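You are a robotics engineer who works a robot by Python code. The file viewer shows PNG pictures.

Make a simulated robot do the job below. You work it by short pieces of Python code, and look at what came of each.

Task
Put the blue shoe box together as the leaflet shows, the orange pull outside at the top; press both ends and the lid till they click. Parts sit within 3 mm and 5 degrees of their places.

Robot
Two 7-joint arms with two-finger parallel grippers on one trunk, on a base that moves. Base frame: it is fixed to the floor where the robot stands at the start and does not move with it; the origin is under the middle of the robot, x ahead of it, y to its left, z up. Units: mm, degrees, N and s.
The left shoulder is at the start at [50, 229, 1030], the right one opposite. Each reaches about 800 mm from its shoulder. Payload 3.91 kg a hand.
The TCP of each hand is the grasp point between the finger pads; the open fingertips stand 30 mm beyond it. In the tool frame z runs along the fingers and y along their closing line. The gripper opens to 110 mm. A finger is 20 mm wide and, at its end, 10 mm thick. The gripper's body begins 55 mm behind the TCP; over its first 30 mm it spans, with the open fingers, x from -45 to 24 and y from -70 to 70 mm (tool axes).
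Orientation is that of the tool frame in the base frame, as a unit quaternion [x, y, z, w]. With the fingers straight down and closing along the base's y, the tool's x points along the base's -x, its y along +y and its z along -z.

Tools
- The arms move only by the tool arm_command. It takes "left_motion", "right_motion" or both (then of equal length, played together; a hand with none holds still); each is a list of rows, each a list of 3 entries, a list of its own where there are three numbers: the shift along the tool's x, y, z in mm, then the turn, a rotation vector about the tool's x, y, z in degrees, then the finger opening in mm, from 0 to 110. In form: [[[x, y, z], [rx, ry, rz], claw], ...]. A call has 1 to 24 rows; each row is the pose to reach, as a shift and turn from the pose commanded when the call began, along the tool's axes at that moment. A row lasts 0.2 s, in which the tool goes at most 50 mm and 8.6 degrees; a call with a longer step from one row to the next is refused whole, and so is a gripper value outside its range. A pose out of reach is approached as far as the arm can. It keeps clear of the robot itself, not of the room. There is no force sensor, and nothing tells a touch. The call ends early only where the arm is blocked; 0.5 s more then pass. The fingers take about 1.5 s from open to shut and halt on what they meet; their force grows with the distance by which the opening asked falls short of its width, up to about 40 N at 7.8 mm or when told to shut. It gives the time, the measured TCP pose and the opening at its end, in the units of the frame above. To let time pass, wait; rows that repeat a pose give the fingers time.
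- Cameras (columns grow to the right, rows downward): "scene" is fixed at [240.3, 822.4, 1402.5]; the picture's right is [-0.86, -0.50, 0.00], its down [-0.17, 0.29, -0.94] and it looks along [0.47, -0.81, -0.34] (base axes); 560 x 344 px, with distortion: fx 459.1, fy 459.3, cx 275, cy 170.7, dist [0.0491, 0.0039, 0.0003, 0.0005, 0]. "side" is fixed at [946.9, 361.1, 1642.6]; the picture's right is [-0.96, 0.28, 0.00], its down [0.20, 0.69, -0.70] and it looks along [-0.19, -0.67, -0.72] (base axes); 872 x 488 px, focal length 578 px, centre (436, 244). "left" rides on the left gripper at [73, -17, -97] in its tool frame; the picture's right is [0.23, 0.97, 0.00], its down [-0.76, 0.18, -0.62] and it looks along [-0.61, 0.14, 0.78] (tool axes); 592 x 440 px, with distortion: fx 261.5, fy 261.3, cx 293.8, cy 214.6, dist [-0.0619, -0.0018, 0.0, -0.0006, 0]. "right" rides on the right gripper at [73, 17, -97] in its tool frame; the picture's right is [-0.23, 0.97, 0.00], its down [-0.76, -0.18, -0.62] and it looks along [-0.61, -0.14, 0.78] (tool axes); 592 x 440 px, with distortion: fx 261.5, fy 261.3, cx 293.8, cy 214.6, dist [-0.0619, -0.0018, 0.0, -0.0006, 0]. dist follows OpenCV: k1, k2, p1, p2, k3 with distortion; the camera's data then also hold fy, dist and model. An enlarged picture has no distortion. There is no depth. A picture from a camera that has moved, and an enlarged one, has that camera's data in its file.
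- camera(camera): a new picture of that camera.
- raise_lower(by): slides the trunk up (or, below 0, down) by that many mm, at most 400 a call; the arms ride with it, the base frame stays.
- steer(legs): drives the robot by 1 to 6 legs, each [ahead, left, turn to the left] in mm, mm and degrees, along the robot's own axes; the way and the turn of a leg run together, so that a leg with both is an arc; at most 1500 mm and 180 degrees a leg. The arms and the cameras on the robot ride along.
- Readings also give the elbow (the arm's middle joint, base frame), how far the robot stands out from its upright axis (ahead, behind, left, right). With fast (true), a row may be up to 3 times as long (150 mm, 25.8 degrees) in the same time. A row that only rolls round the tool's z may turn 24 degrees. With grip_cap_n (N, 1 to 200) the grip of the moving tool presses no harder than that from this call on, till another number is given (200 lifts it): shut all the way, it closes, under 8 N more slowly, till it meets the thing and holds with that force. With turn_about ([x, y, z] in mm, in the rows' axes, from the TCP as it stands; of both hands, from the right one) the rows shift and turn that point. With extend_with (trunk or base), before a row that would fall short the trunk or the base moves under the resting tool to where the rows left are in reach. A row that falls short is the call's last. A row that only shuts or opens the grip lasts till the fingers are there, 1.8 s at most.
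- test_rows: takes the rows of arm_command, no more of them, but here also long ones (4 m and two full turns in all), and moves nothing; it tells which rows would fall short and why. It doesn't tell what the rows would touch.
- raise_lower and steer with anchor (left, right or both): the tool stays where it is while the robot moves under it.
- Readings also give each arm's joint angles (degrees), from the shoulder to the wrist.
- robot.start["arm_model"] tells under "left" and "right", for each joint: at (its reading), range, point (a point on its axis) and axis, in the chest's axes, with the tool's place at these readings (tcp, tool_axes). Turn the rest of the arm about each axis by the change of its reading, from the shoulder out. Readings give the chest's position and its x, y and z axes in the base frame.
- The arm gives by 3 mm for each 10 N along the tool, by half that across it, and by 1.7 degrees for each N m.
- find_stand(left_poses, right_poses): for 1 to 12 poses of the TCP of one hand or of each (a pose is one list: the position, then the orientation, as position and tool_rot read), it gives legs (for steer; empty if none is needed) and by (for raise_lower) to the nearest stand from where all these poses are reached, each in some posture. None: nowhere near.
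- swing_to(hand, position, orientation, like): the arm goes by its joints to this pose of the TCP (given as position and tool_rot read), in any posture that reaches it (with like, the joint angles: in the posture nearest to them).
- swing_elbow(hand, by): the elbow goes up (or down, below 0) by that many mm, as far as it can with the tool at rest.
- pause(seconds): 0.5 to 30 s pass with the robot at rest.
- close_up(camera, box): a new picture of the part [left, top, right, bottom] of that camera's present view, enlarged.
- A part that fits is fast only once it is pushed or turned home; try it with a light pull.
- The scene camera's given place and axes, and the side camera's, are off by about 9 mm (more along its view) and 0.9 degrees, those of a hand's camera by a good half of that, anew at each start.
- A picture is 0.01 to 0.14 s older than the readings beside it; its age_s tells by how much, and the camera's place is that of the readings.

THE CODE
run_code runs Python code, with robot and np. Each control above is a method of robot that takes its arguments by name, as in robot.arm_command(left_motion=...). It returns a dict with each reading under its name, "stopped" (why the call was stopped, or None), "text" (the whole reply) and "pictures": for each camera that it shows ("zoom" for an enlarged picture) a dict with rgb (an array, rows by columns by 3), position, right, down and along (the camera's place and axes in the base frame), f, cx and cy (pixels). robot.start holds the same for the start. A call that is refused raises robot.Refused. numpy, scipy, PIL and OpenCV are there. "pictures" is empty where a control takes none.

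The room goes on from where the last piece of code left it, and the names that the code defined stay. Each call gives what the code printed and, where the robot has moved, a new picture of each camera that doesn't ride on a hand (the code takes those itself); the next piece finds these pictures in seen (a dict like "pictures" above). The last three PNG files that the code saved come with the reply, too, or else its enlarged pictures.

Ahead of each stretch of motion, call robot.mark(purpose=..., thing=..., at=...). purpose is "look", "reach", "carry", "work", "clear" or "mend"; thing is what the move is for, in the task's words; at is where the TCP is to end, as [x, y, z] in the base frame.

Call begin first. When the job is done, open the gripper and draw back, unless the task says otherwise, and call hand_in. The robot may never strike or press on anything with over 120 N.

Request:
begin()

```text
The code runs in /workdir/runs/start0.
time_s: 0.0
left_position: [448.3, -56.0, 1130.9]
left_tool_rot: [0.0, 1.0, 0.0, -0.001]
left_finger_gap: 109.8
left_joint angles: [120.0, -6.1, -77.3, 50.2, -71.1, 115.2, -116.1]
left_elbow: [313.1, 174.7, 1187.3]
right_position: [310.8, -470.2, 1144.0]
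right_tool_rot: [-0.001, 1.0, 0.0, -0.001]
right_finger_gap: 110.3
right_joint angles: [8.5, 121.2, 18.2, 87.7, 123.2, -115.2, 8.1]
right_elbow: [41.1, -490.1, 1194.9]
trunk travel left (down, up): [-250.0, 253.0]
robot x, y, heading: [2.6, -1.5, -0.1]
stands out: [493.0, 295.0, 295.0, 556.0]
chest position: [-1.7, 0.7, 1030.1]
chest axes: [[1.0, 0.0, 0.0], [0.0, 1.0, 0.0], [0.0, 0.0, 1.0]]
at 0 s; pictures: scene, side
```

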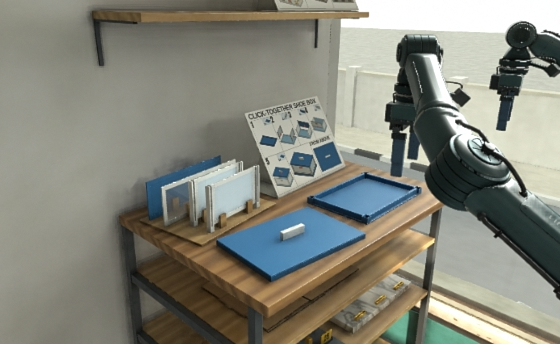

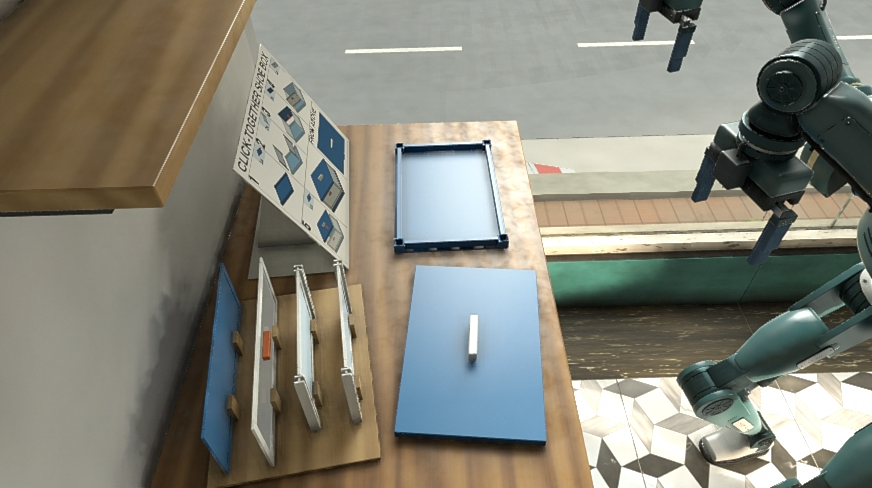

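```python
from PIL import Image
import numpy as np
print(robot.start.keys())
print({k:v for k,v in robot.start.items() if k not in('pictures','text')})
def save(p,name):
    Image.fromarray(p['rgb']).save(name)
r=robot.close_up(camera='scene',box=[240,90,350,200]); save(r['pictures']['zoom'],'a.png')
print(r['text'])
r=robot.close_up(camera='side',box=[220,30,370,280]); save(r['pictures']['zoom'],'b.png')
r=robot.close_up(camera='scene',box=[135,140,285,260]); save(r['pictures']['zoom'],'c.png')
```

```text
dict_keys(['stopped', 'text', 'time_s', 'left_position', 'left_tool_rot', 'left_finger_gap', 'left_joint angles', 'left_elbow', 'right_position', 'right_tool_rot', 'right_finger_gap', 'right_joint angles', 'right_elbow', 'trunk travel left (down, up)', 'robot x, y, heading', 'stands out', 'chest position', 'chest axes', 'pictures', 'arm_model'])
{'stopped': None, 'time_s': 0.0, 'left_position': [448.3, -56.0, 1130.9], 'left_tool_rot': [0.0, 1.0, 0.0, -0.001], 'left_finger_gap': 109.8, 'left_joint angles': [120.0, -6.1, -77.3, 50.2, -71.1, 115.2, -116.1], 'left_elbow': [313.1, 174.7, 1187.3], 'right_position': [310.8, -470.2, 1144.0], 'right_tool_rot': [-0.001, 1.0, 0.0, -0.001], 'right_finger_gap': 110.3, 'right_joint angles': [8.5, 121.2, 18.2, 87.7, 123.2, -115.2, 8.1], 'right_elbow': [41.1, -490.1, 1194.9], 'trunk travel left (down, up)': [-250.0, 253.0], 'robot x, y, heading': [2.6, -1.5, -0.1], 'stands out': [493.0, 295.0, 295.0, 556.0], 'chest position': [-1.7, 0.7, 1030.1], 'chest axes': [[1.0, 0.0, 0.0], [0.0, 1.0, 0.0], [0.0, 0.0, 1.0]], 'arm_model': {'left': {'at': [120.03, -6.08, -77.27, 50.22, -71.1, 115.16, -116.06], 'range': [[-66.0, 170.0], [-23.0, 147.0], [-147.0, 147.0], [2.0, 144.0], [-164.0, 164.0], [-115.0, 115.0], [-172.0, 172.0]], 'point': [[50.0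, 164.6, 0.0], [50.0, 229.0, 0.0], [130.1, 219.1, 46.3], [312.9, 176.8, 157.1], [366.8, 109.5, 203.8], [447.8, -56.4, 290.5], [447.9, -56.4, 235.5]], 'axis': [[0.0, -1.0, 0.0], [-0.5005, 0.0, 0.8657], [-0.8609, 0.106, -0.4977], [0.468, -0.2192, -0.8561], [-0.3973, 0.8132, -0.4253], [0.8984, 0.4391, 0.0004], [-0.0004, 0.0, 1.0]], 'slides': [False, False, False, False, False, False, False], 'tcp': [447.9, -56.4, 100.5], 'tool_axes': [[-1.0, 0.0001, -0.0004], [0.0001, 1.0, 0.0], [0.0004, 0.0, -1.0]]}, 'right': {'at': [8.49, 121.16, 18.22, 87.69, 123.15, -115.17, 8.06], 'range': [[-66.0, 170.0], [-23.0, 147.0], [-147.0, 147.0], [2.0, 144.0], [-164.0, 164.0], [-115.0, 115.0], [-172.0, 172.0]], 'point': [[50.0, -164.6, 0.0], [50.0, -229.0, 0.0], [42.9, -308.6, 47.6], [44.3, -491.0, 166.7], [128.1, -496.1, 217.5], [310.9, -470.2, 304.2], [310.9, -470.2, 249.2]], 'axis': [[0.0, -1.0, 0.0], [-0.989, 0.0, -0.1476], [-0.0764, -0.8557, 0.5118], [-0.4292, 0.4915, 0.7578], [0.8962, 0.1271, 0.4252], [0.1404, -0.9901, 0.0], [-0.0001, 0.0, -1.0]], 'slides': [False, False, False, False, False, False, False], 'tcp': [310.9, -470.2, 114.2], 'tool_axes': [[-1.0, -0.0002, 0.0001], [-0.0002, 1.0, 0.0], [-0.0001, 0.0, -1.0]]}}}
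3.13 times; it has an f, cx and cy of its own
at 0 s; pictures: a.png, b.png, c.png
```

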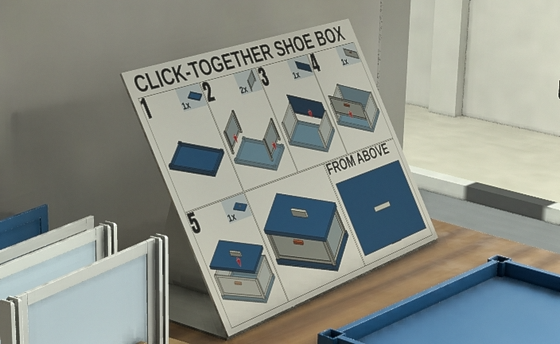

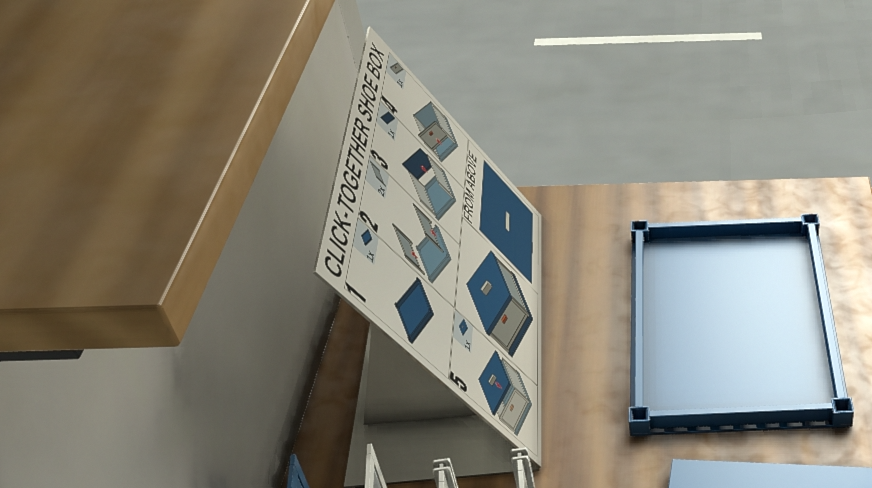

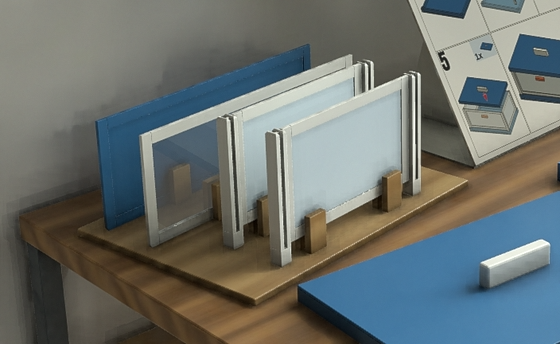

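```python
def zoom(cam,box,name,scale=1):
    r=robot.close_up(camera=cam,box=box); p=r['pictures']['zoom']
    im=Image.fromarray(p['rgb'])
    if scale!=1: im=im.resize((int(im.width*scale),int(im.height*scale)),Image.LANCZOS)
    im.save(name); return p
p=zoom('scene',[245,102,303,152],'a.png',2)
p=zoom('scene',[285,97,335,147],'b.png',2)
p=zoom('scene',[262,138,345,195],'c.png',2)
print({k:v for k,v in p.items() if k!='rgb'})
```

```text
{'position': array([ 240.3,  822.4, 1402.5]), 'right': array([-0.864 , -0.5034,  0.    ]), 'down': array([-0.1709,  0.2933, -0.9406]), 'along': array([ 0.4735, -0.8127, -0.3395]), 'f': 2769.6, 'cx': 108.3, 'cy': 196.9, 'age_s': 0.064}
at 0 s; pictures: a.png, b.png, c.png
```

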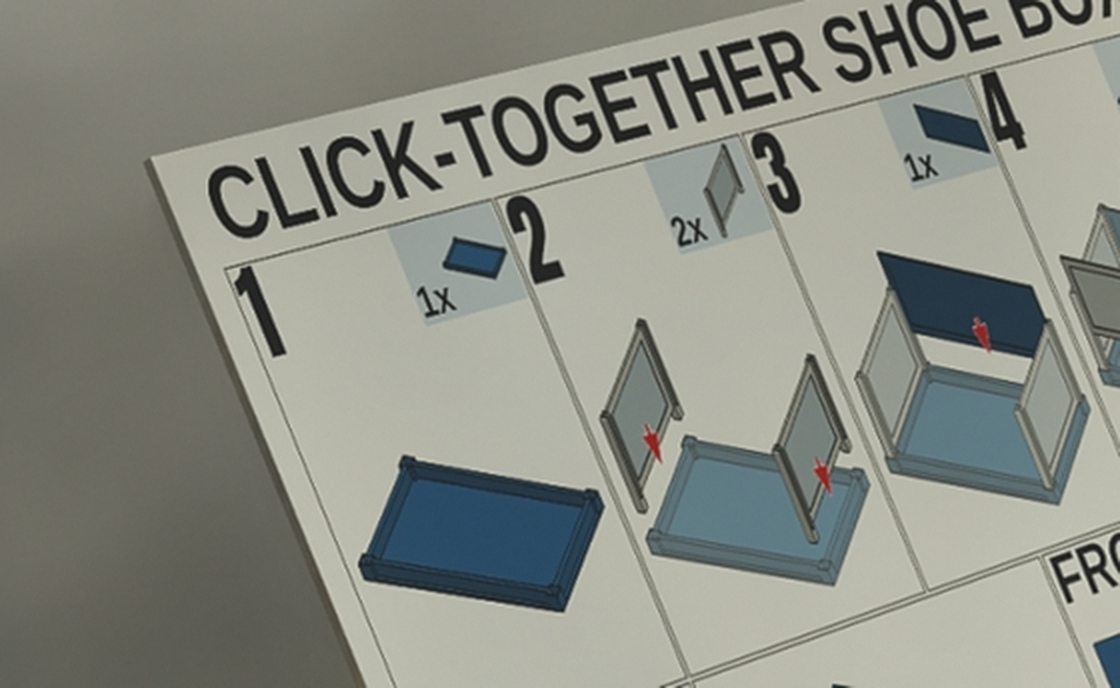

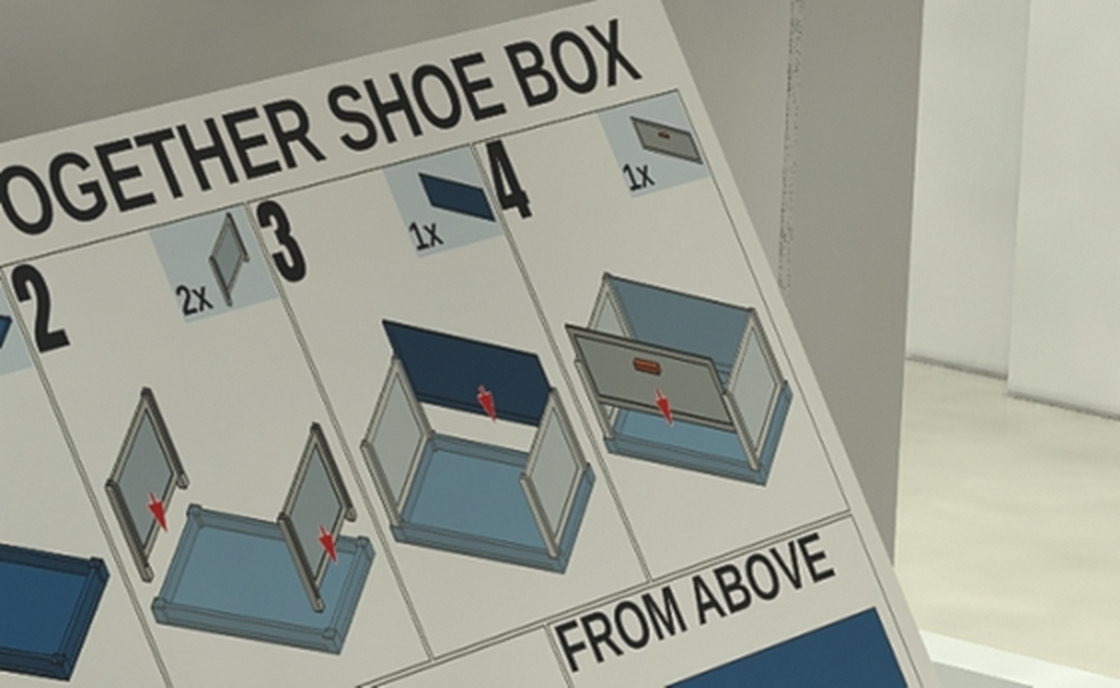

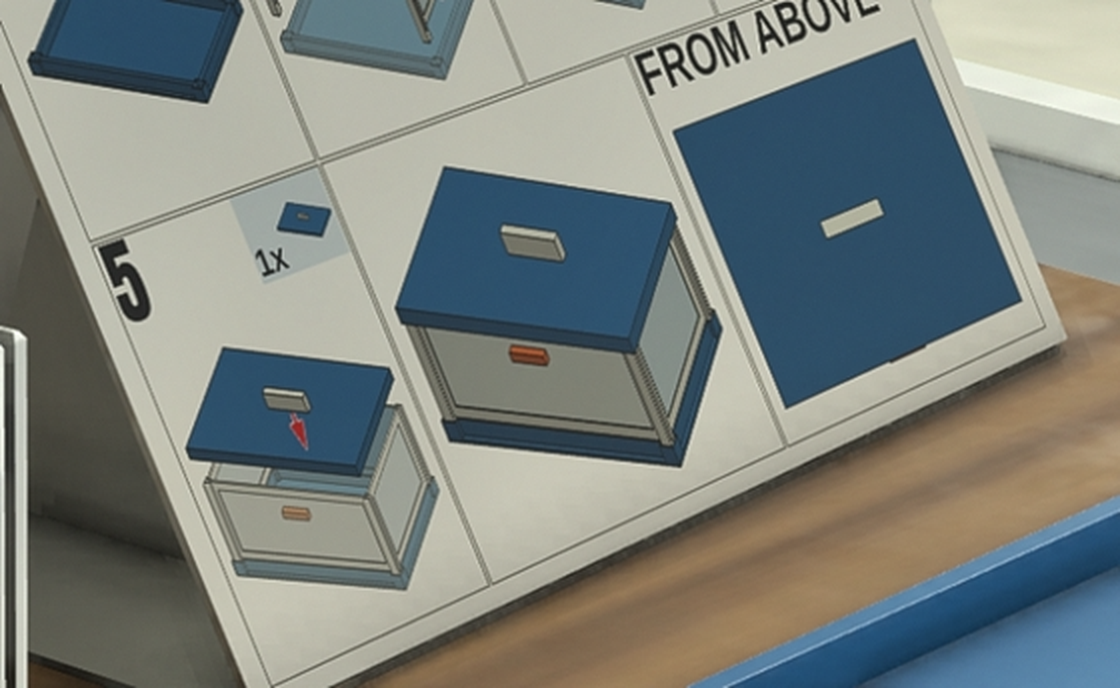

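```python
Z={}
Z['sb']=zoom('side',[380,130,525,262],'a.png',1.5)
Z['sr']=zoom('side',[190,250,390,488],'b.png',1.5)
Z['cb']=zoom('scene',[298,160,428,236],'c.png',2)
```

```text
at 0 s; pictures: a.png, b.png, c.png
```

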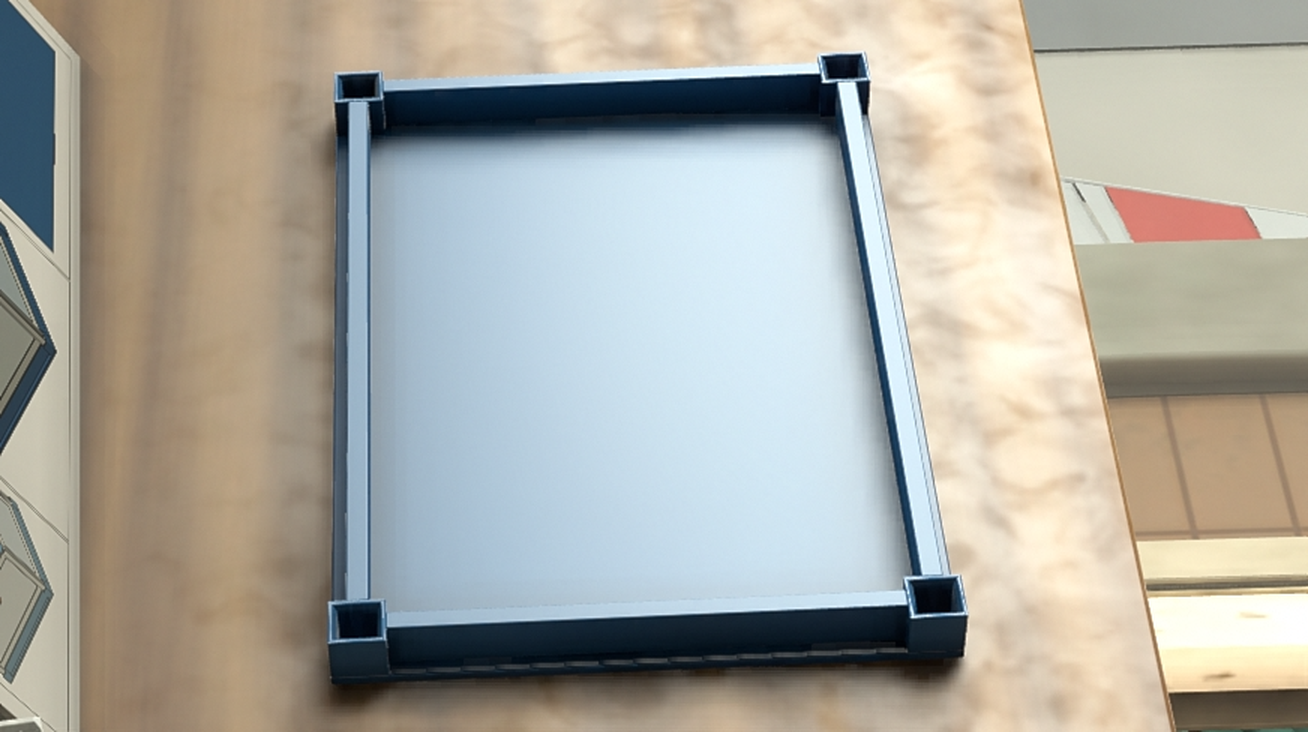

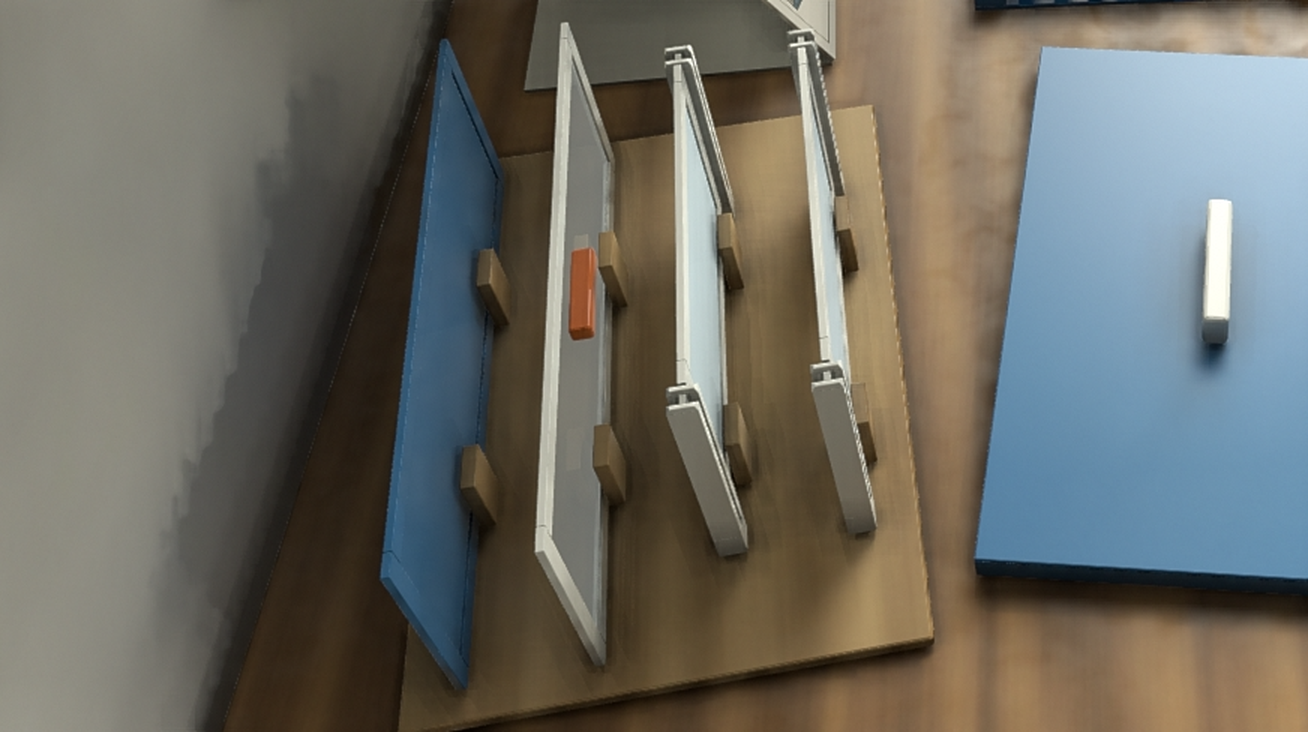

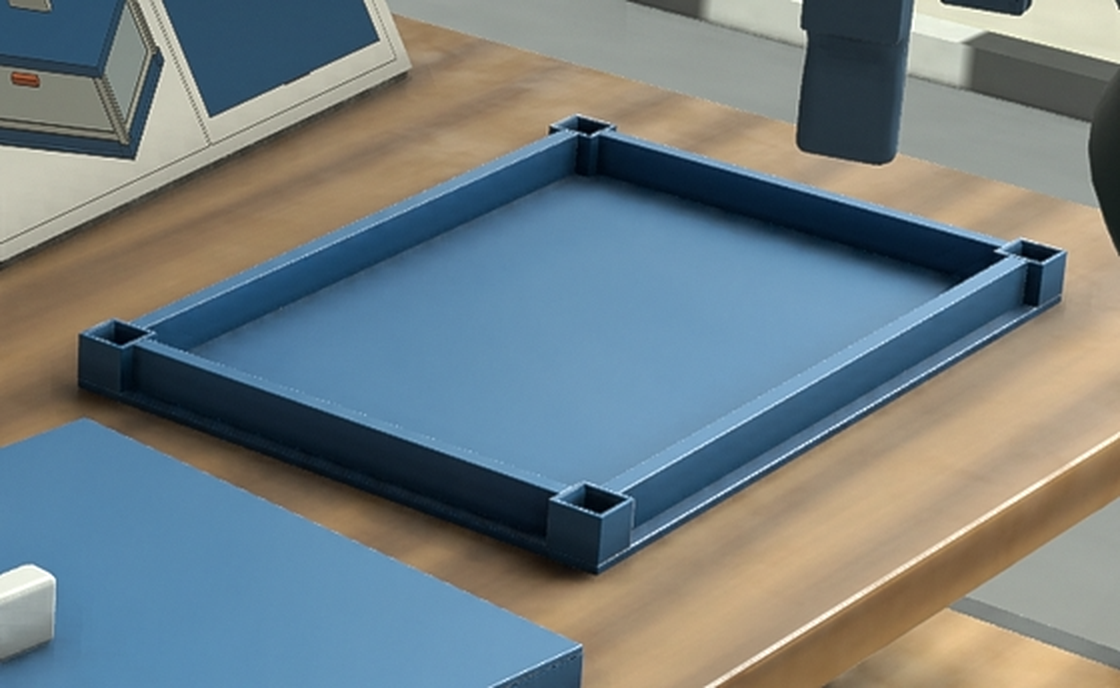

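```python
Z['sp1']=zoom('side',[280,355,380,440],'a.png',1.5)
Z['sp2']=zoom('side',[270,250,370,335],'b.png',1.5)
Z['cr']=zoom('scene',[180,150,273,240],'c.png',2)
```

```text
at 0 s; pictures: a.png, b.png, c.png
```

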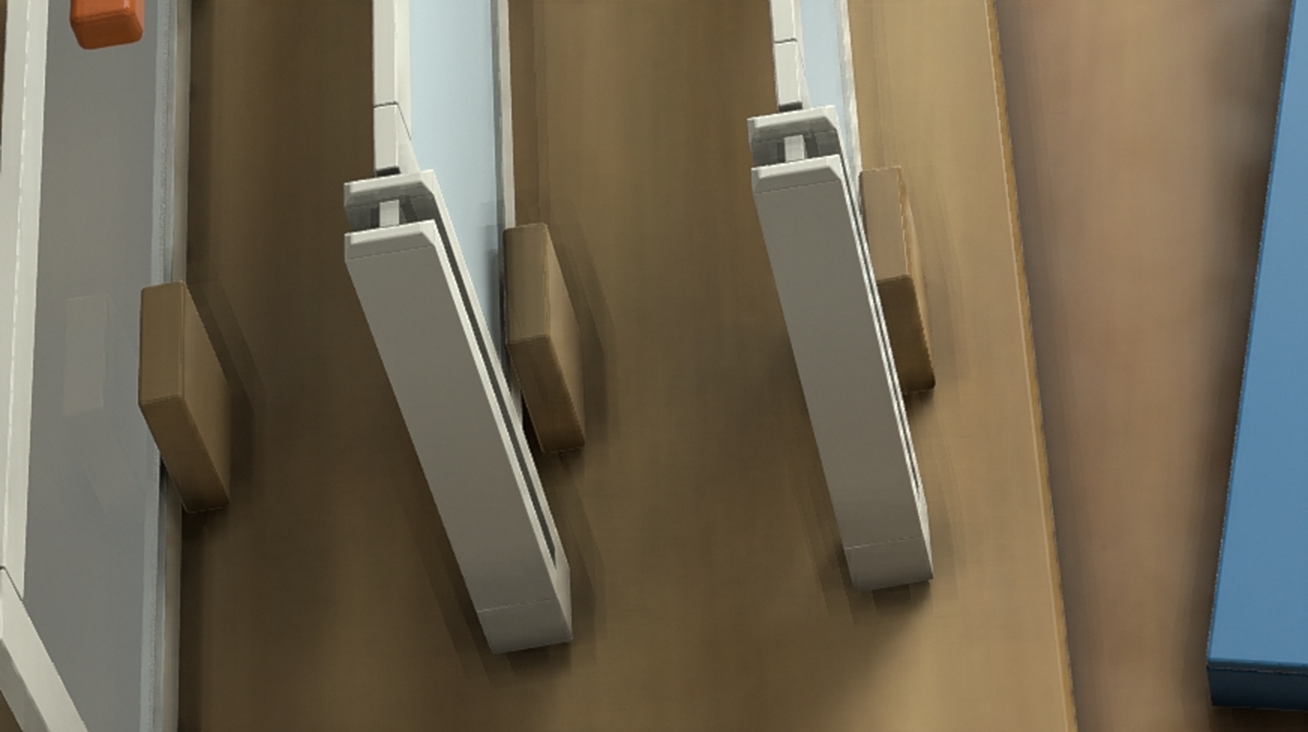

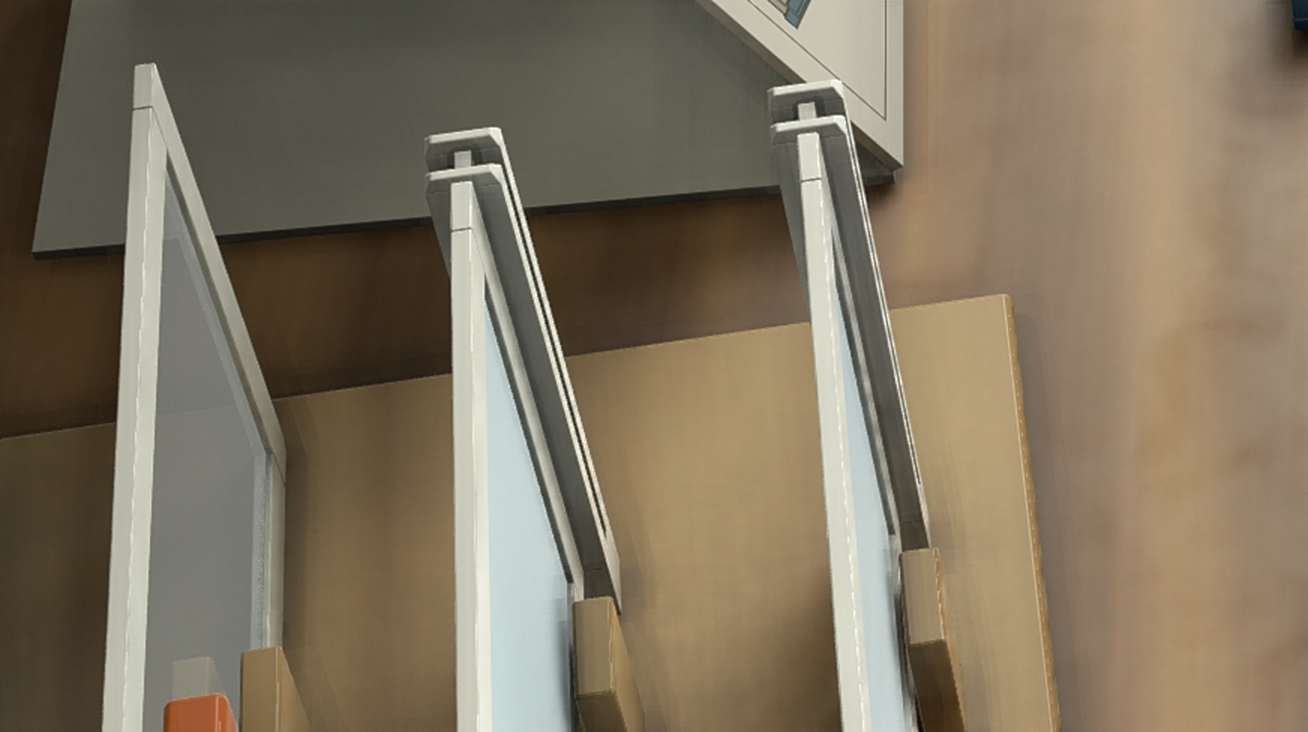

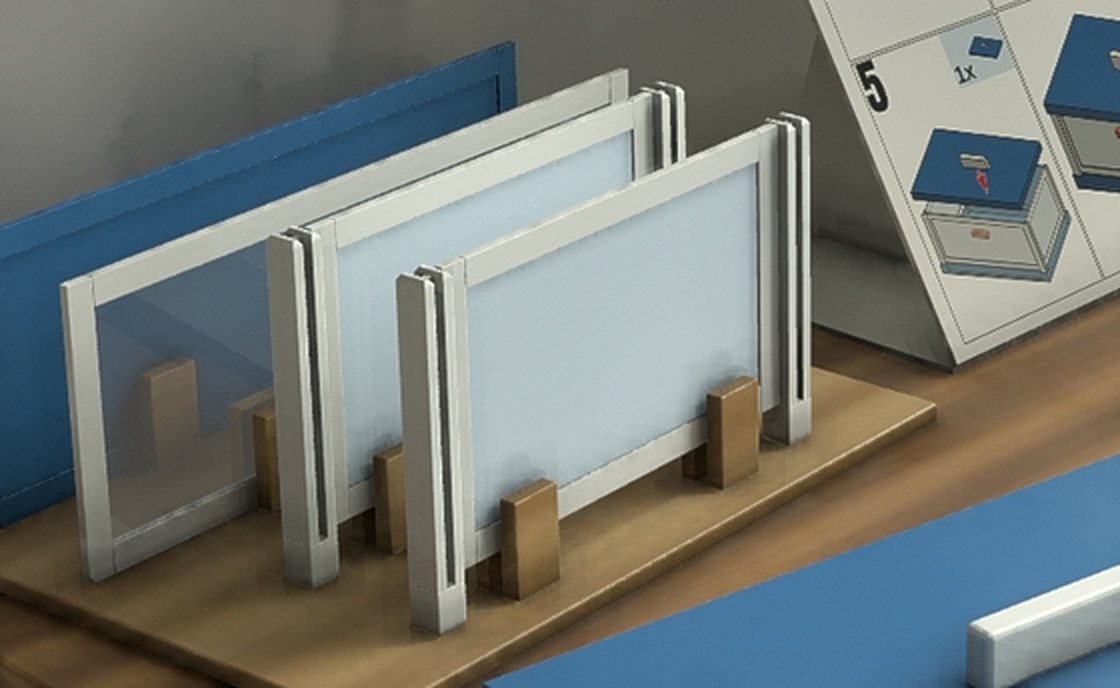

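```python
np.set_printoptions(precision=1,suppress=True)
SC={'sb':1.5,'sr':1.5,'cb':2,'sp1':1.5,'sp2':1.5,'cr':2}
def ray(p,u,v,s=1):
    u=(u+0.5)/s-0.5; v=(v+0.5)/s-0.5
    d=np.array(p['along'])+np.array(p['right'])*(u-p['cx'])/p['f']+np.array(p['down'])*(v-p['cy'])/p['f']
    return np.array(p['position'],float),d/np.linalg.norm(d)
def R(k,u,v): return ray(Z[k],u,v,SC[k])
def tri(*rays):
    A=np.zeros((3,3));b=np.zeros(3)
    for o,d in rays:
        M=np.eye(3)-np.outer(d,d);A+=M;b+=M@o
    x=np.linalg.solve(A,b)
    e=[np.linalg.norm((np.eye(3)-np.outer(d,d))@(x-o)) for o,d in rays]
    return x,np.array(e)
def onz(r,z):
    o,d=r; return o+d*(z-o[2])/d[2]
# socket centres (top)
for n,a,b in [('far+x',(358,85),(582,126)),('far-x',(844,67),(1031,251)),('near+x',(357,620),(116,332)),('near-x',(935,594),(591,498))]:
    print(n,*tri(R('sb',*a),R('cb',*b)))
print('E1 near post top',*tri(R('sp1',795,148),R('cr',425,272)))
print('E1 far post top',*tri(R('sp2',807,108),R('cr',787,118)))
print('E2 near post top',*tri(R('sp1',390,212),R('cr',294,233)))
print('E2 far post top',*tri(R('sp2',463,157),R('cr',663,87)))
print('E1 near foot corner',*tri(R('sp1',931,578),R('cr',440,634)))
print('E2 near foot corner',*tri(R('sp1',571,640),R('cr',316,587)))
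print('front far top',*tri(R('sp2',145,65),R('cr',622,69)))
print('front near top',*tri(R('sr',540,552),R('cr',64,285)))
print('back far top',*tri(R('sr',444,40),R('cr',511,41)))
Z['sl']=zoom('side',[385,255,560,455],'a.png',1.5);SC['sl']=1.5
Z['cl']=zoom('scene',[210,195,372,290],'b.png',2);SC['cl']=2
Z['cr2']=zoom('scene',[135,150,228,240],'c.png',2);SC['cr2']=2
```

```text
far+x [ 737.4 -697.   841.5] [14.4 14.4]
far-x [ 540.9 -653.6  841. ] [15. 15.]
near+x [ 808.4 -399.7  840.2] [12.8 12.8]
near-x [ 611.6 -356.3  839.4] [13.6 13.6]
E1 near post top [953.  -69.7 958.2] [9.3 9.3]
E1 far post top [ 932.2 -269.6  959.5] [9.9 9.9]
E2 near post top [1015.5  -75.3  958.5] [9.5 9.5]
E2 far post top [ 994.3 -275.2  959.6] [9.6 9.6]
E1 near foot corner [946.  -61.6 824.7] [11. 11.]
E2 near foot corner [1008.2  -68.1  824.1] [10.6 10.6]
front far top [1051.5 -329.6  942.9] [11. 11.]
front near top [1083.4  -30.3  940.1] [9.8 9.8]
back far top [1113.4 -335.1  943.2] [10.7 10.7]
at 0 s; pictures: a.png, b.png, c.png
```

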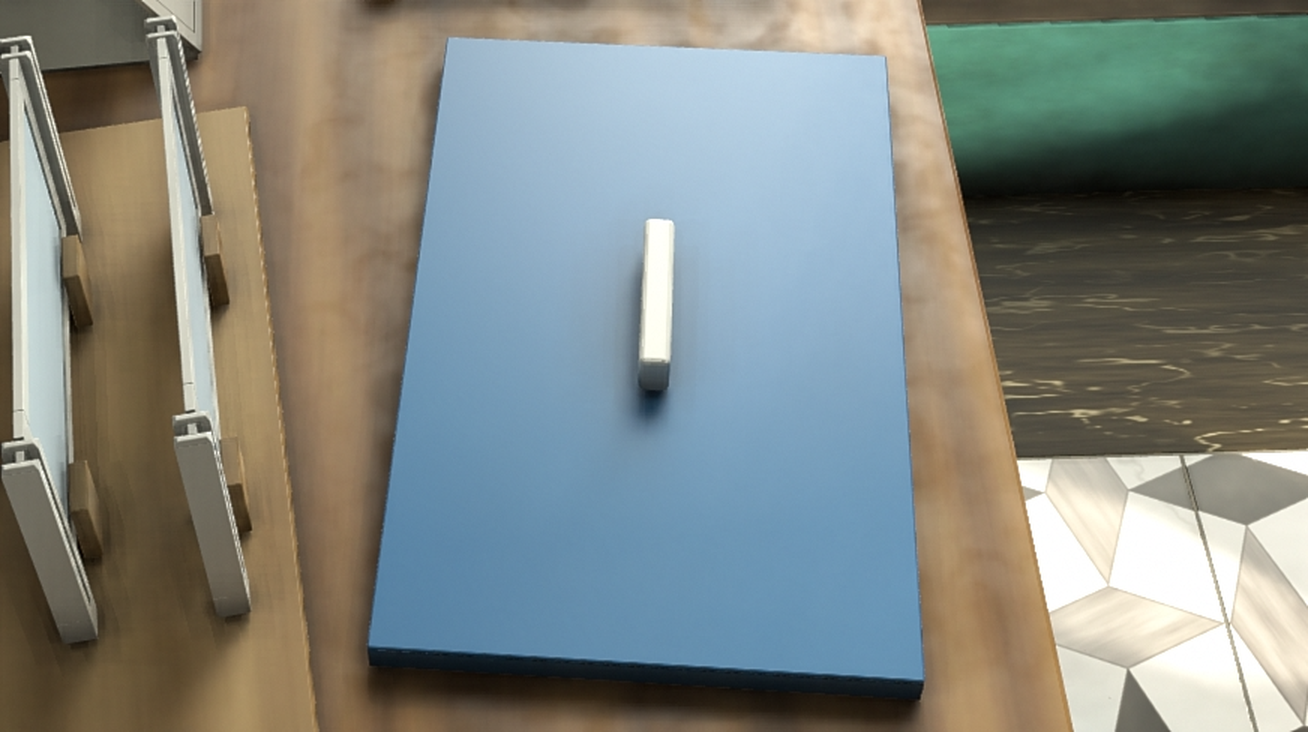

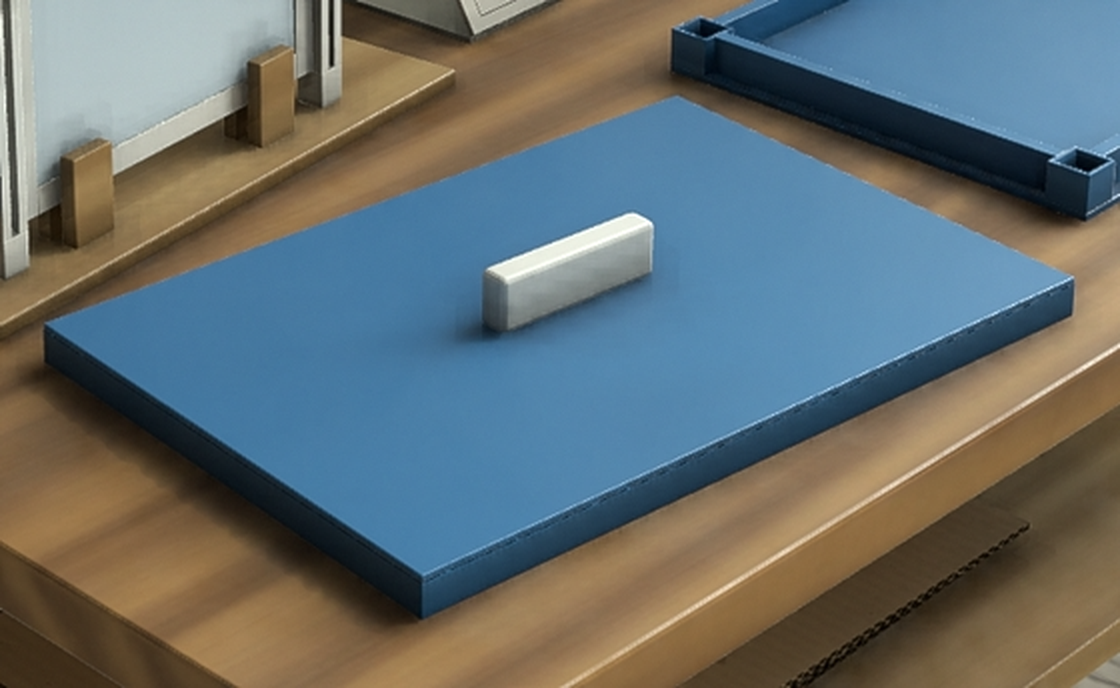

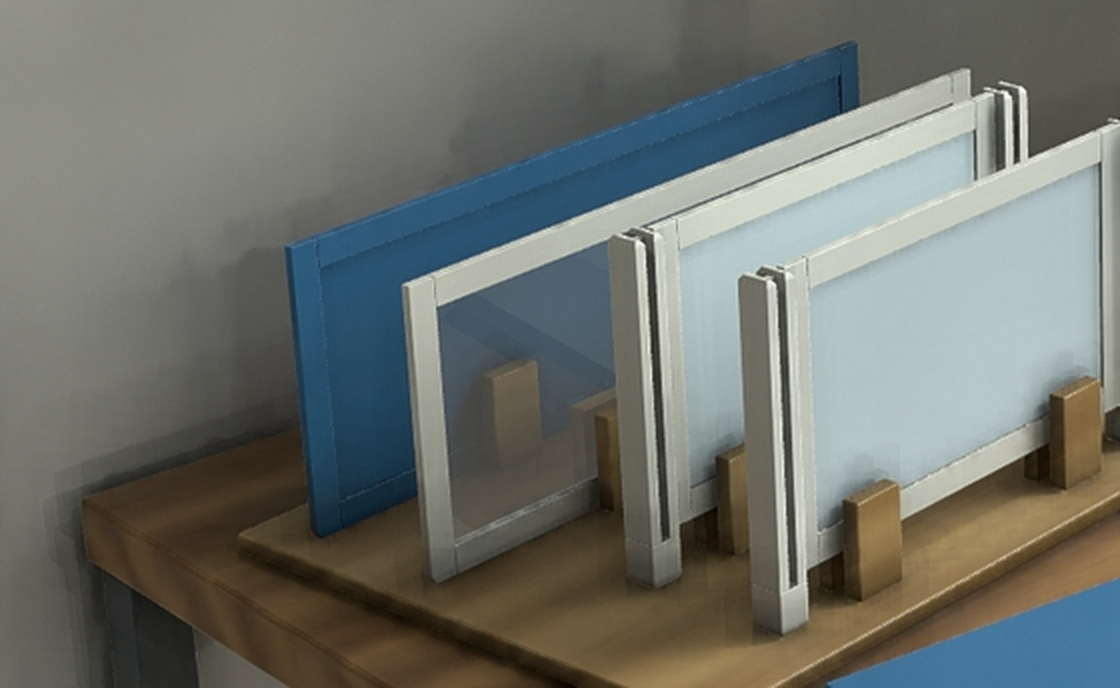

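```python
r=robot.camera(camera='left'); pl=r['pictures']['left']; print({k:v for k,v in pl.items() if k!='rgb'}); 
Image.fromarray(pl['rgb']).resize((1184,880),Image.LANCZOS).save('a.png')
r=robot.camera(camera='right'); pr=r['pictures']['right']; print({k:v for k,v in pr.items() if k!='rgb'}); 
Image.fromarray(pr['rgb']).resize((1184,880),Image.LANCZOS).save('b.png')
print(r['text'])
Z['sf']=zoom('side',[620,0,872,280],'c.png',1.5);SC['sf']=1.5
```

```text
{'position': array([ 374.4,  -74.2, 1228.3]), 'right': array([-0.2,  1. ,  0. ]), 'down': array([0.8, 0.2, 0.6]), 'along': array([ 0.6,  0.1, -0.8]), 'f': 261.5, 'cx': 293.8, 'cy': 214.6, 'fy': 261.3, 'dist': array([-0.1, -0. ,  0. , -0. ,  0. ]), 'model': 'radial', 'age_s': 0.034}
{'position': array([ 237.4, -454.5, 1242. ]), 'right': array([ 0.2,  1. , -0. ]), 'down': array([ 0.8, -0.2,  0.6]), 'along': array([ 0.6, -0.1, -0.8]), 'f': 261.5, 'cx': 293.8, 'cy': 214.6, 'fy': 261.3, 'dist': array([-0.1, -0. ,  0. , -0. ,  0. ]), 'model': 'radial', 'age_s': 0.034}
taken
at 0 s; pictures: a.png, b.png, c.png
```

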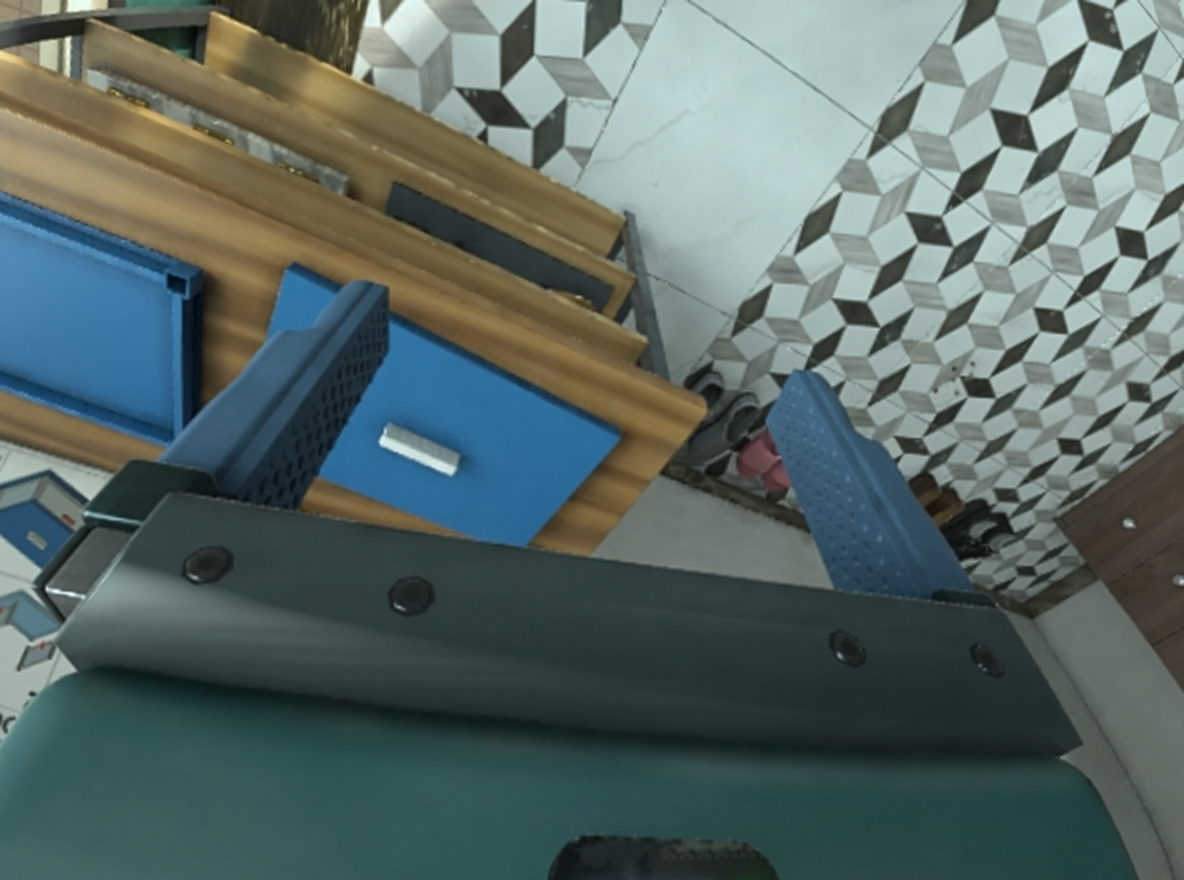

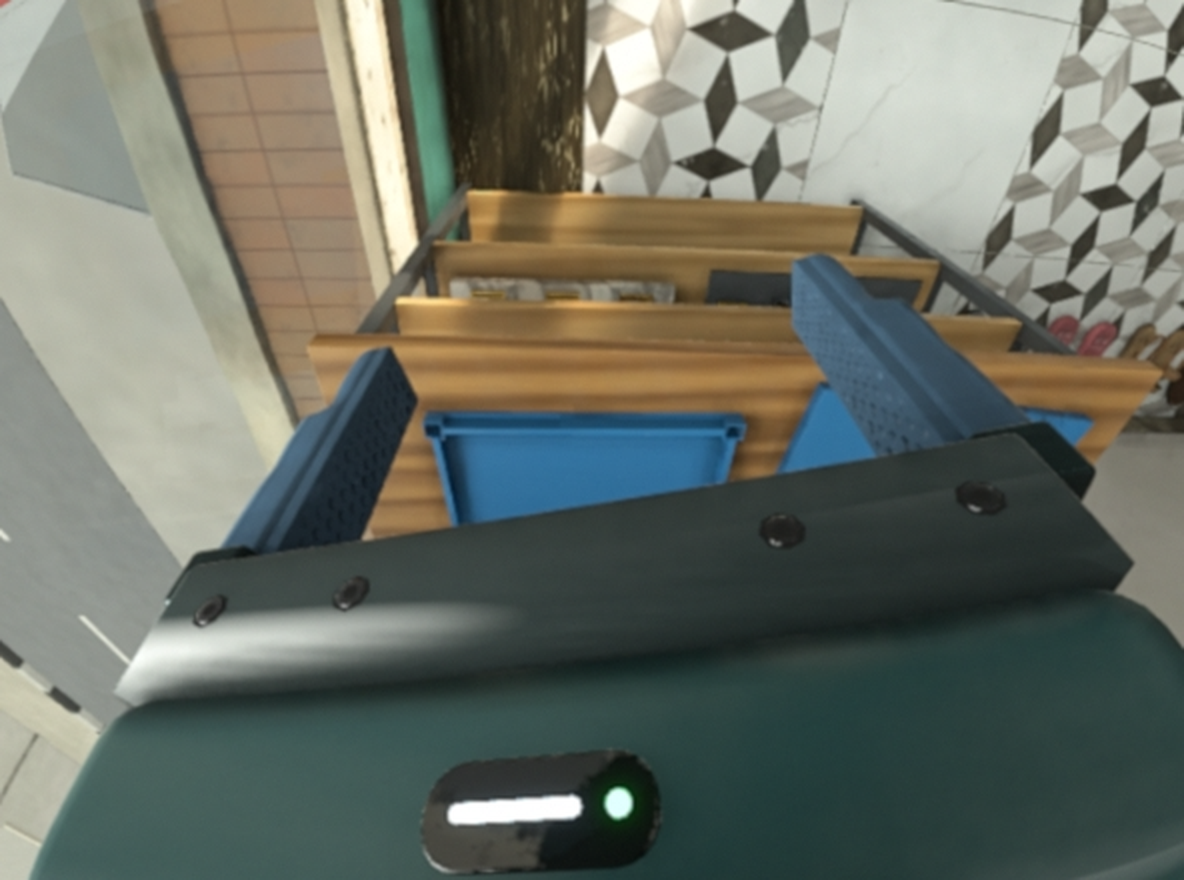

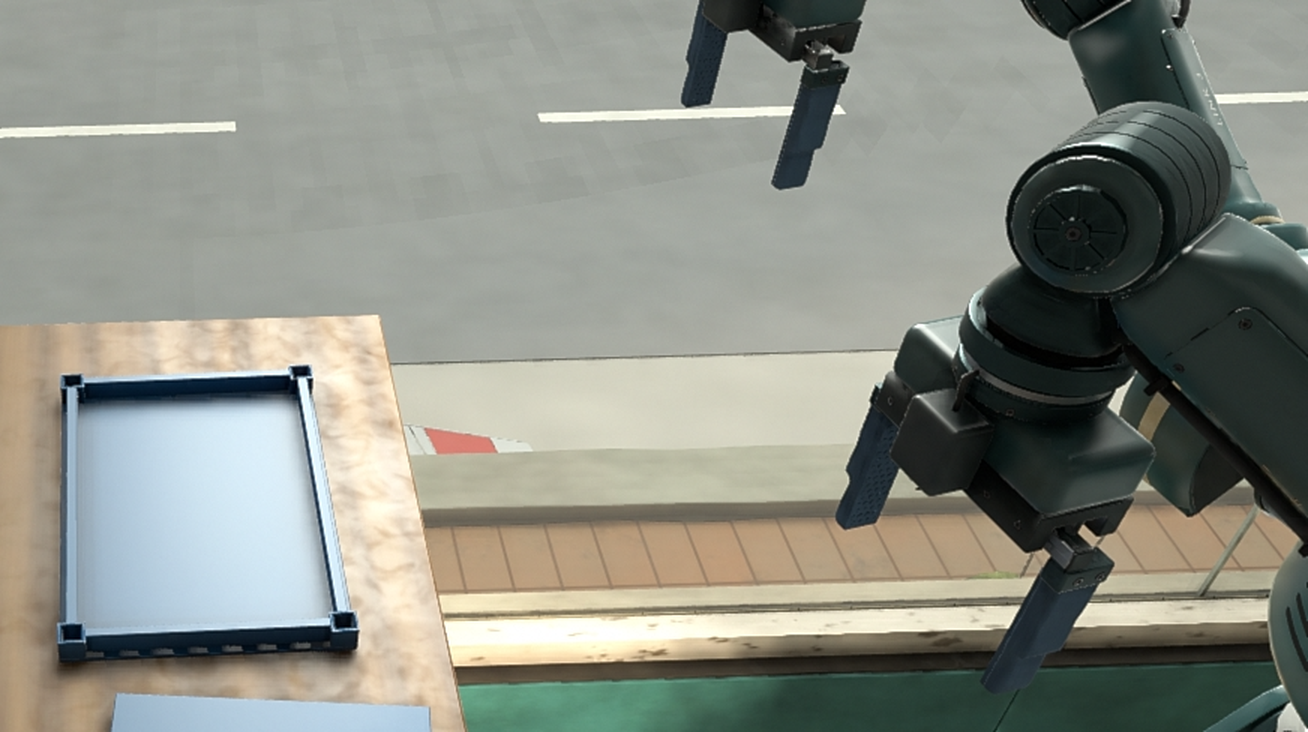

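```python
Z['sfl']=zoom('side',[680,150,810,275],'a.png',1.5);SC['sfl']=1.5
Z['sfr']=zoom('side',[600,0,745,81],'b.png',1.5);SC['sfr']=1.5
Z['cf']=zoom('scene',[380,80,530,180],'c.png',2.3);SC['cf']=2.3
for k in ['sfl','sfr','cf']: print({a:(b if np.isscalar(b) else list(b)) for a,b in Z[k].items() if a!='rgb'},Z[k]['rgb'].shape)
```

```text
{'position': [np.float64(946.9), np.float64(361.1), np.float64(1642.6)], 'right': [np.float64(-0.9614), np.float64(0.275), np.float64(0.0)], 'down': [np.float64(0.1972), np.float64(0.6894), np.float64(-0.6971)], 'along': [np.float64(-0.1917), np.float64(-0.6702), np.float64(-0.717)], 'f': 2258.1, 'cx': -770.3, 'cy': 367.0, 'age_s': 0.078} (488, 872, 3)
{'position': [np.float64(946.9), np.float64(361.1), np.float64(1642.6)], 'right': [np.float64(-0.9614), np.float64(0.275), np.float64(0.0)], 'down': [np.float64(0.1972), np.float64(0.6894), np.float64(-0.6971)], 'along': [np.float64(-0.1917), np.float64(-0.6702), np.float64(-0.717)], 'f': 3478.4, 'cx': -986.3, 'cy': 1467.4, 'age_s': 0.078} (488, 872, 3)
{'position': [np.float64(240.3), np.float64(822.4), np.float64(1402.5)], 'right': [np.float64(-0.864), np.float64(-0.5034), np.float64(0.0)], 'down': [np.float64(-0.1709), np.float64(0.2933), np.float64(-0.9406)], 'along': [np.float64(0.4735), np.float64(-0.8127), np.float64(-0.3395)], 'f': 1585.2, 'cx': -333.9, 'cy': 311.6, 'age_s': 0.064} (344, 560, 3)
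at 0 s; pictures: a.png, b.png, c.png
```

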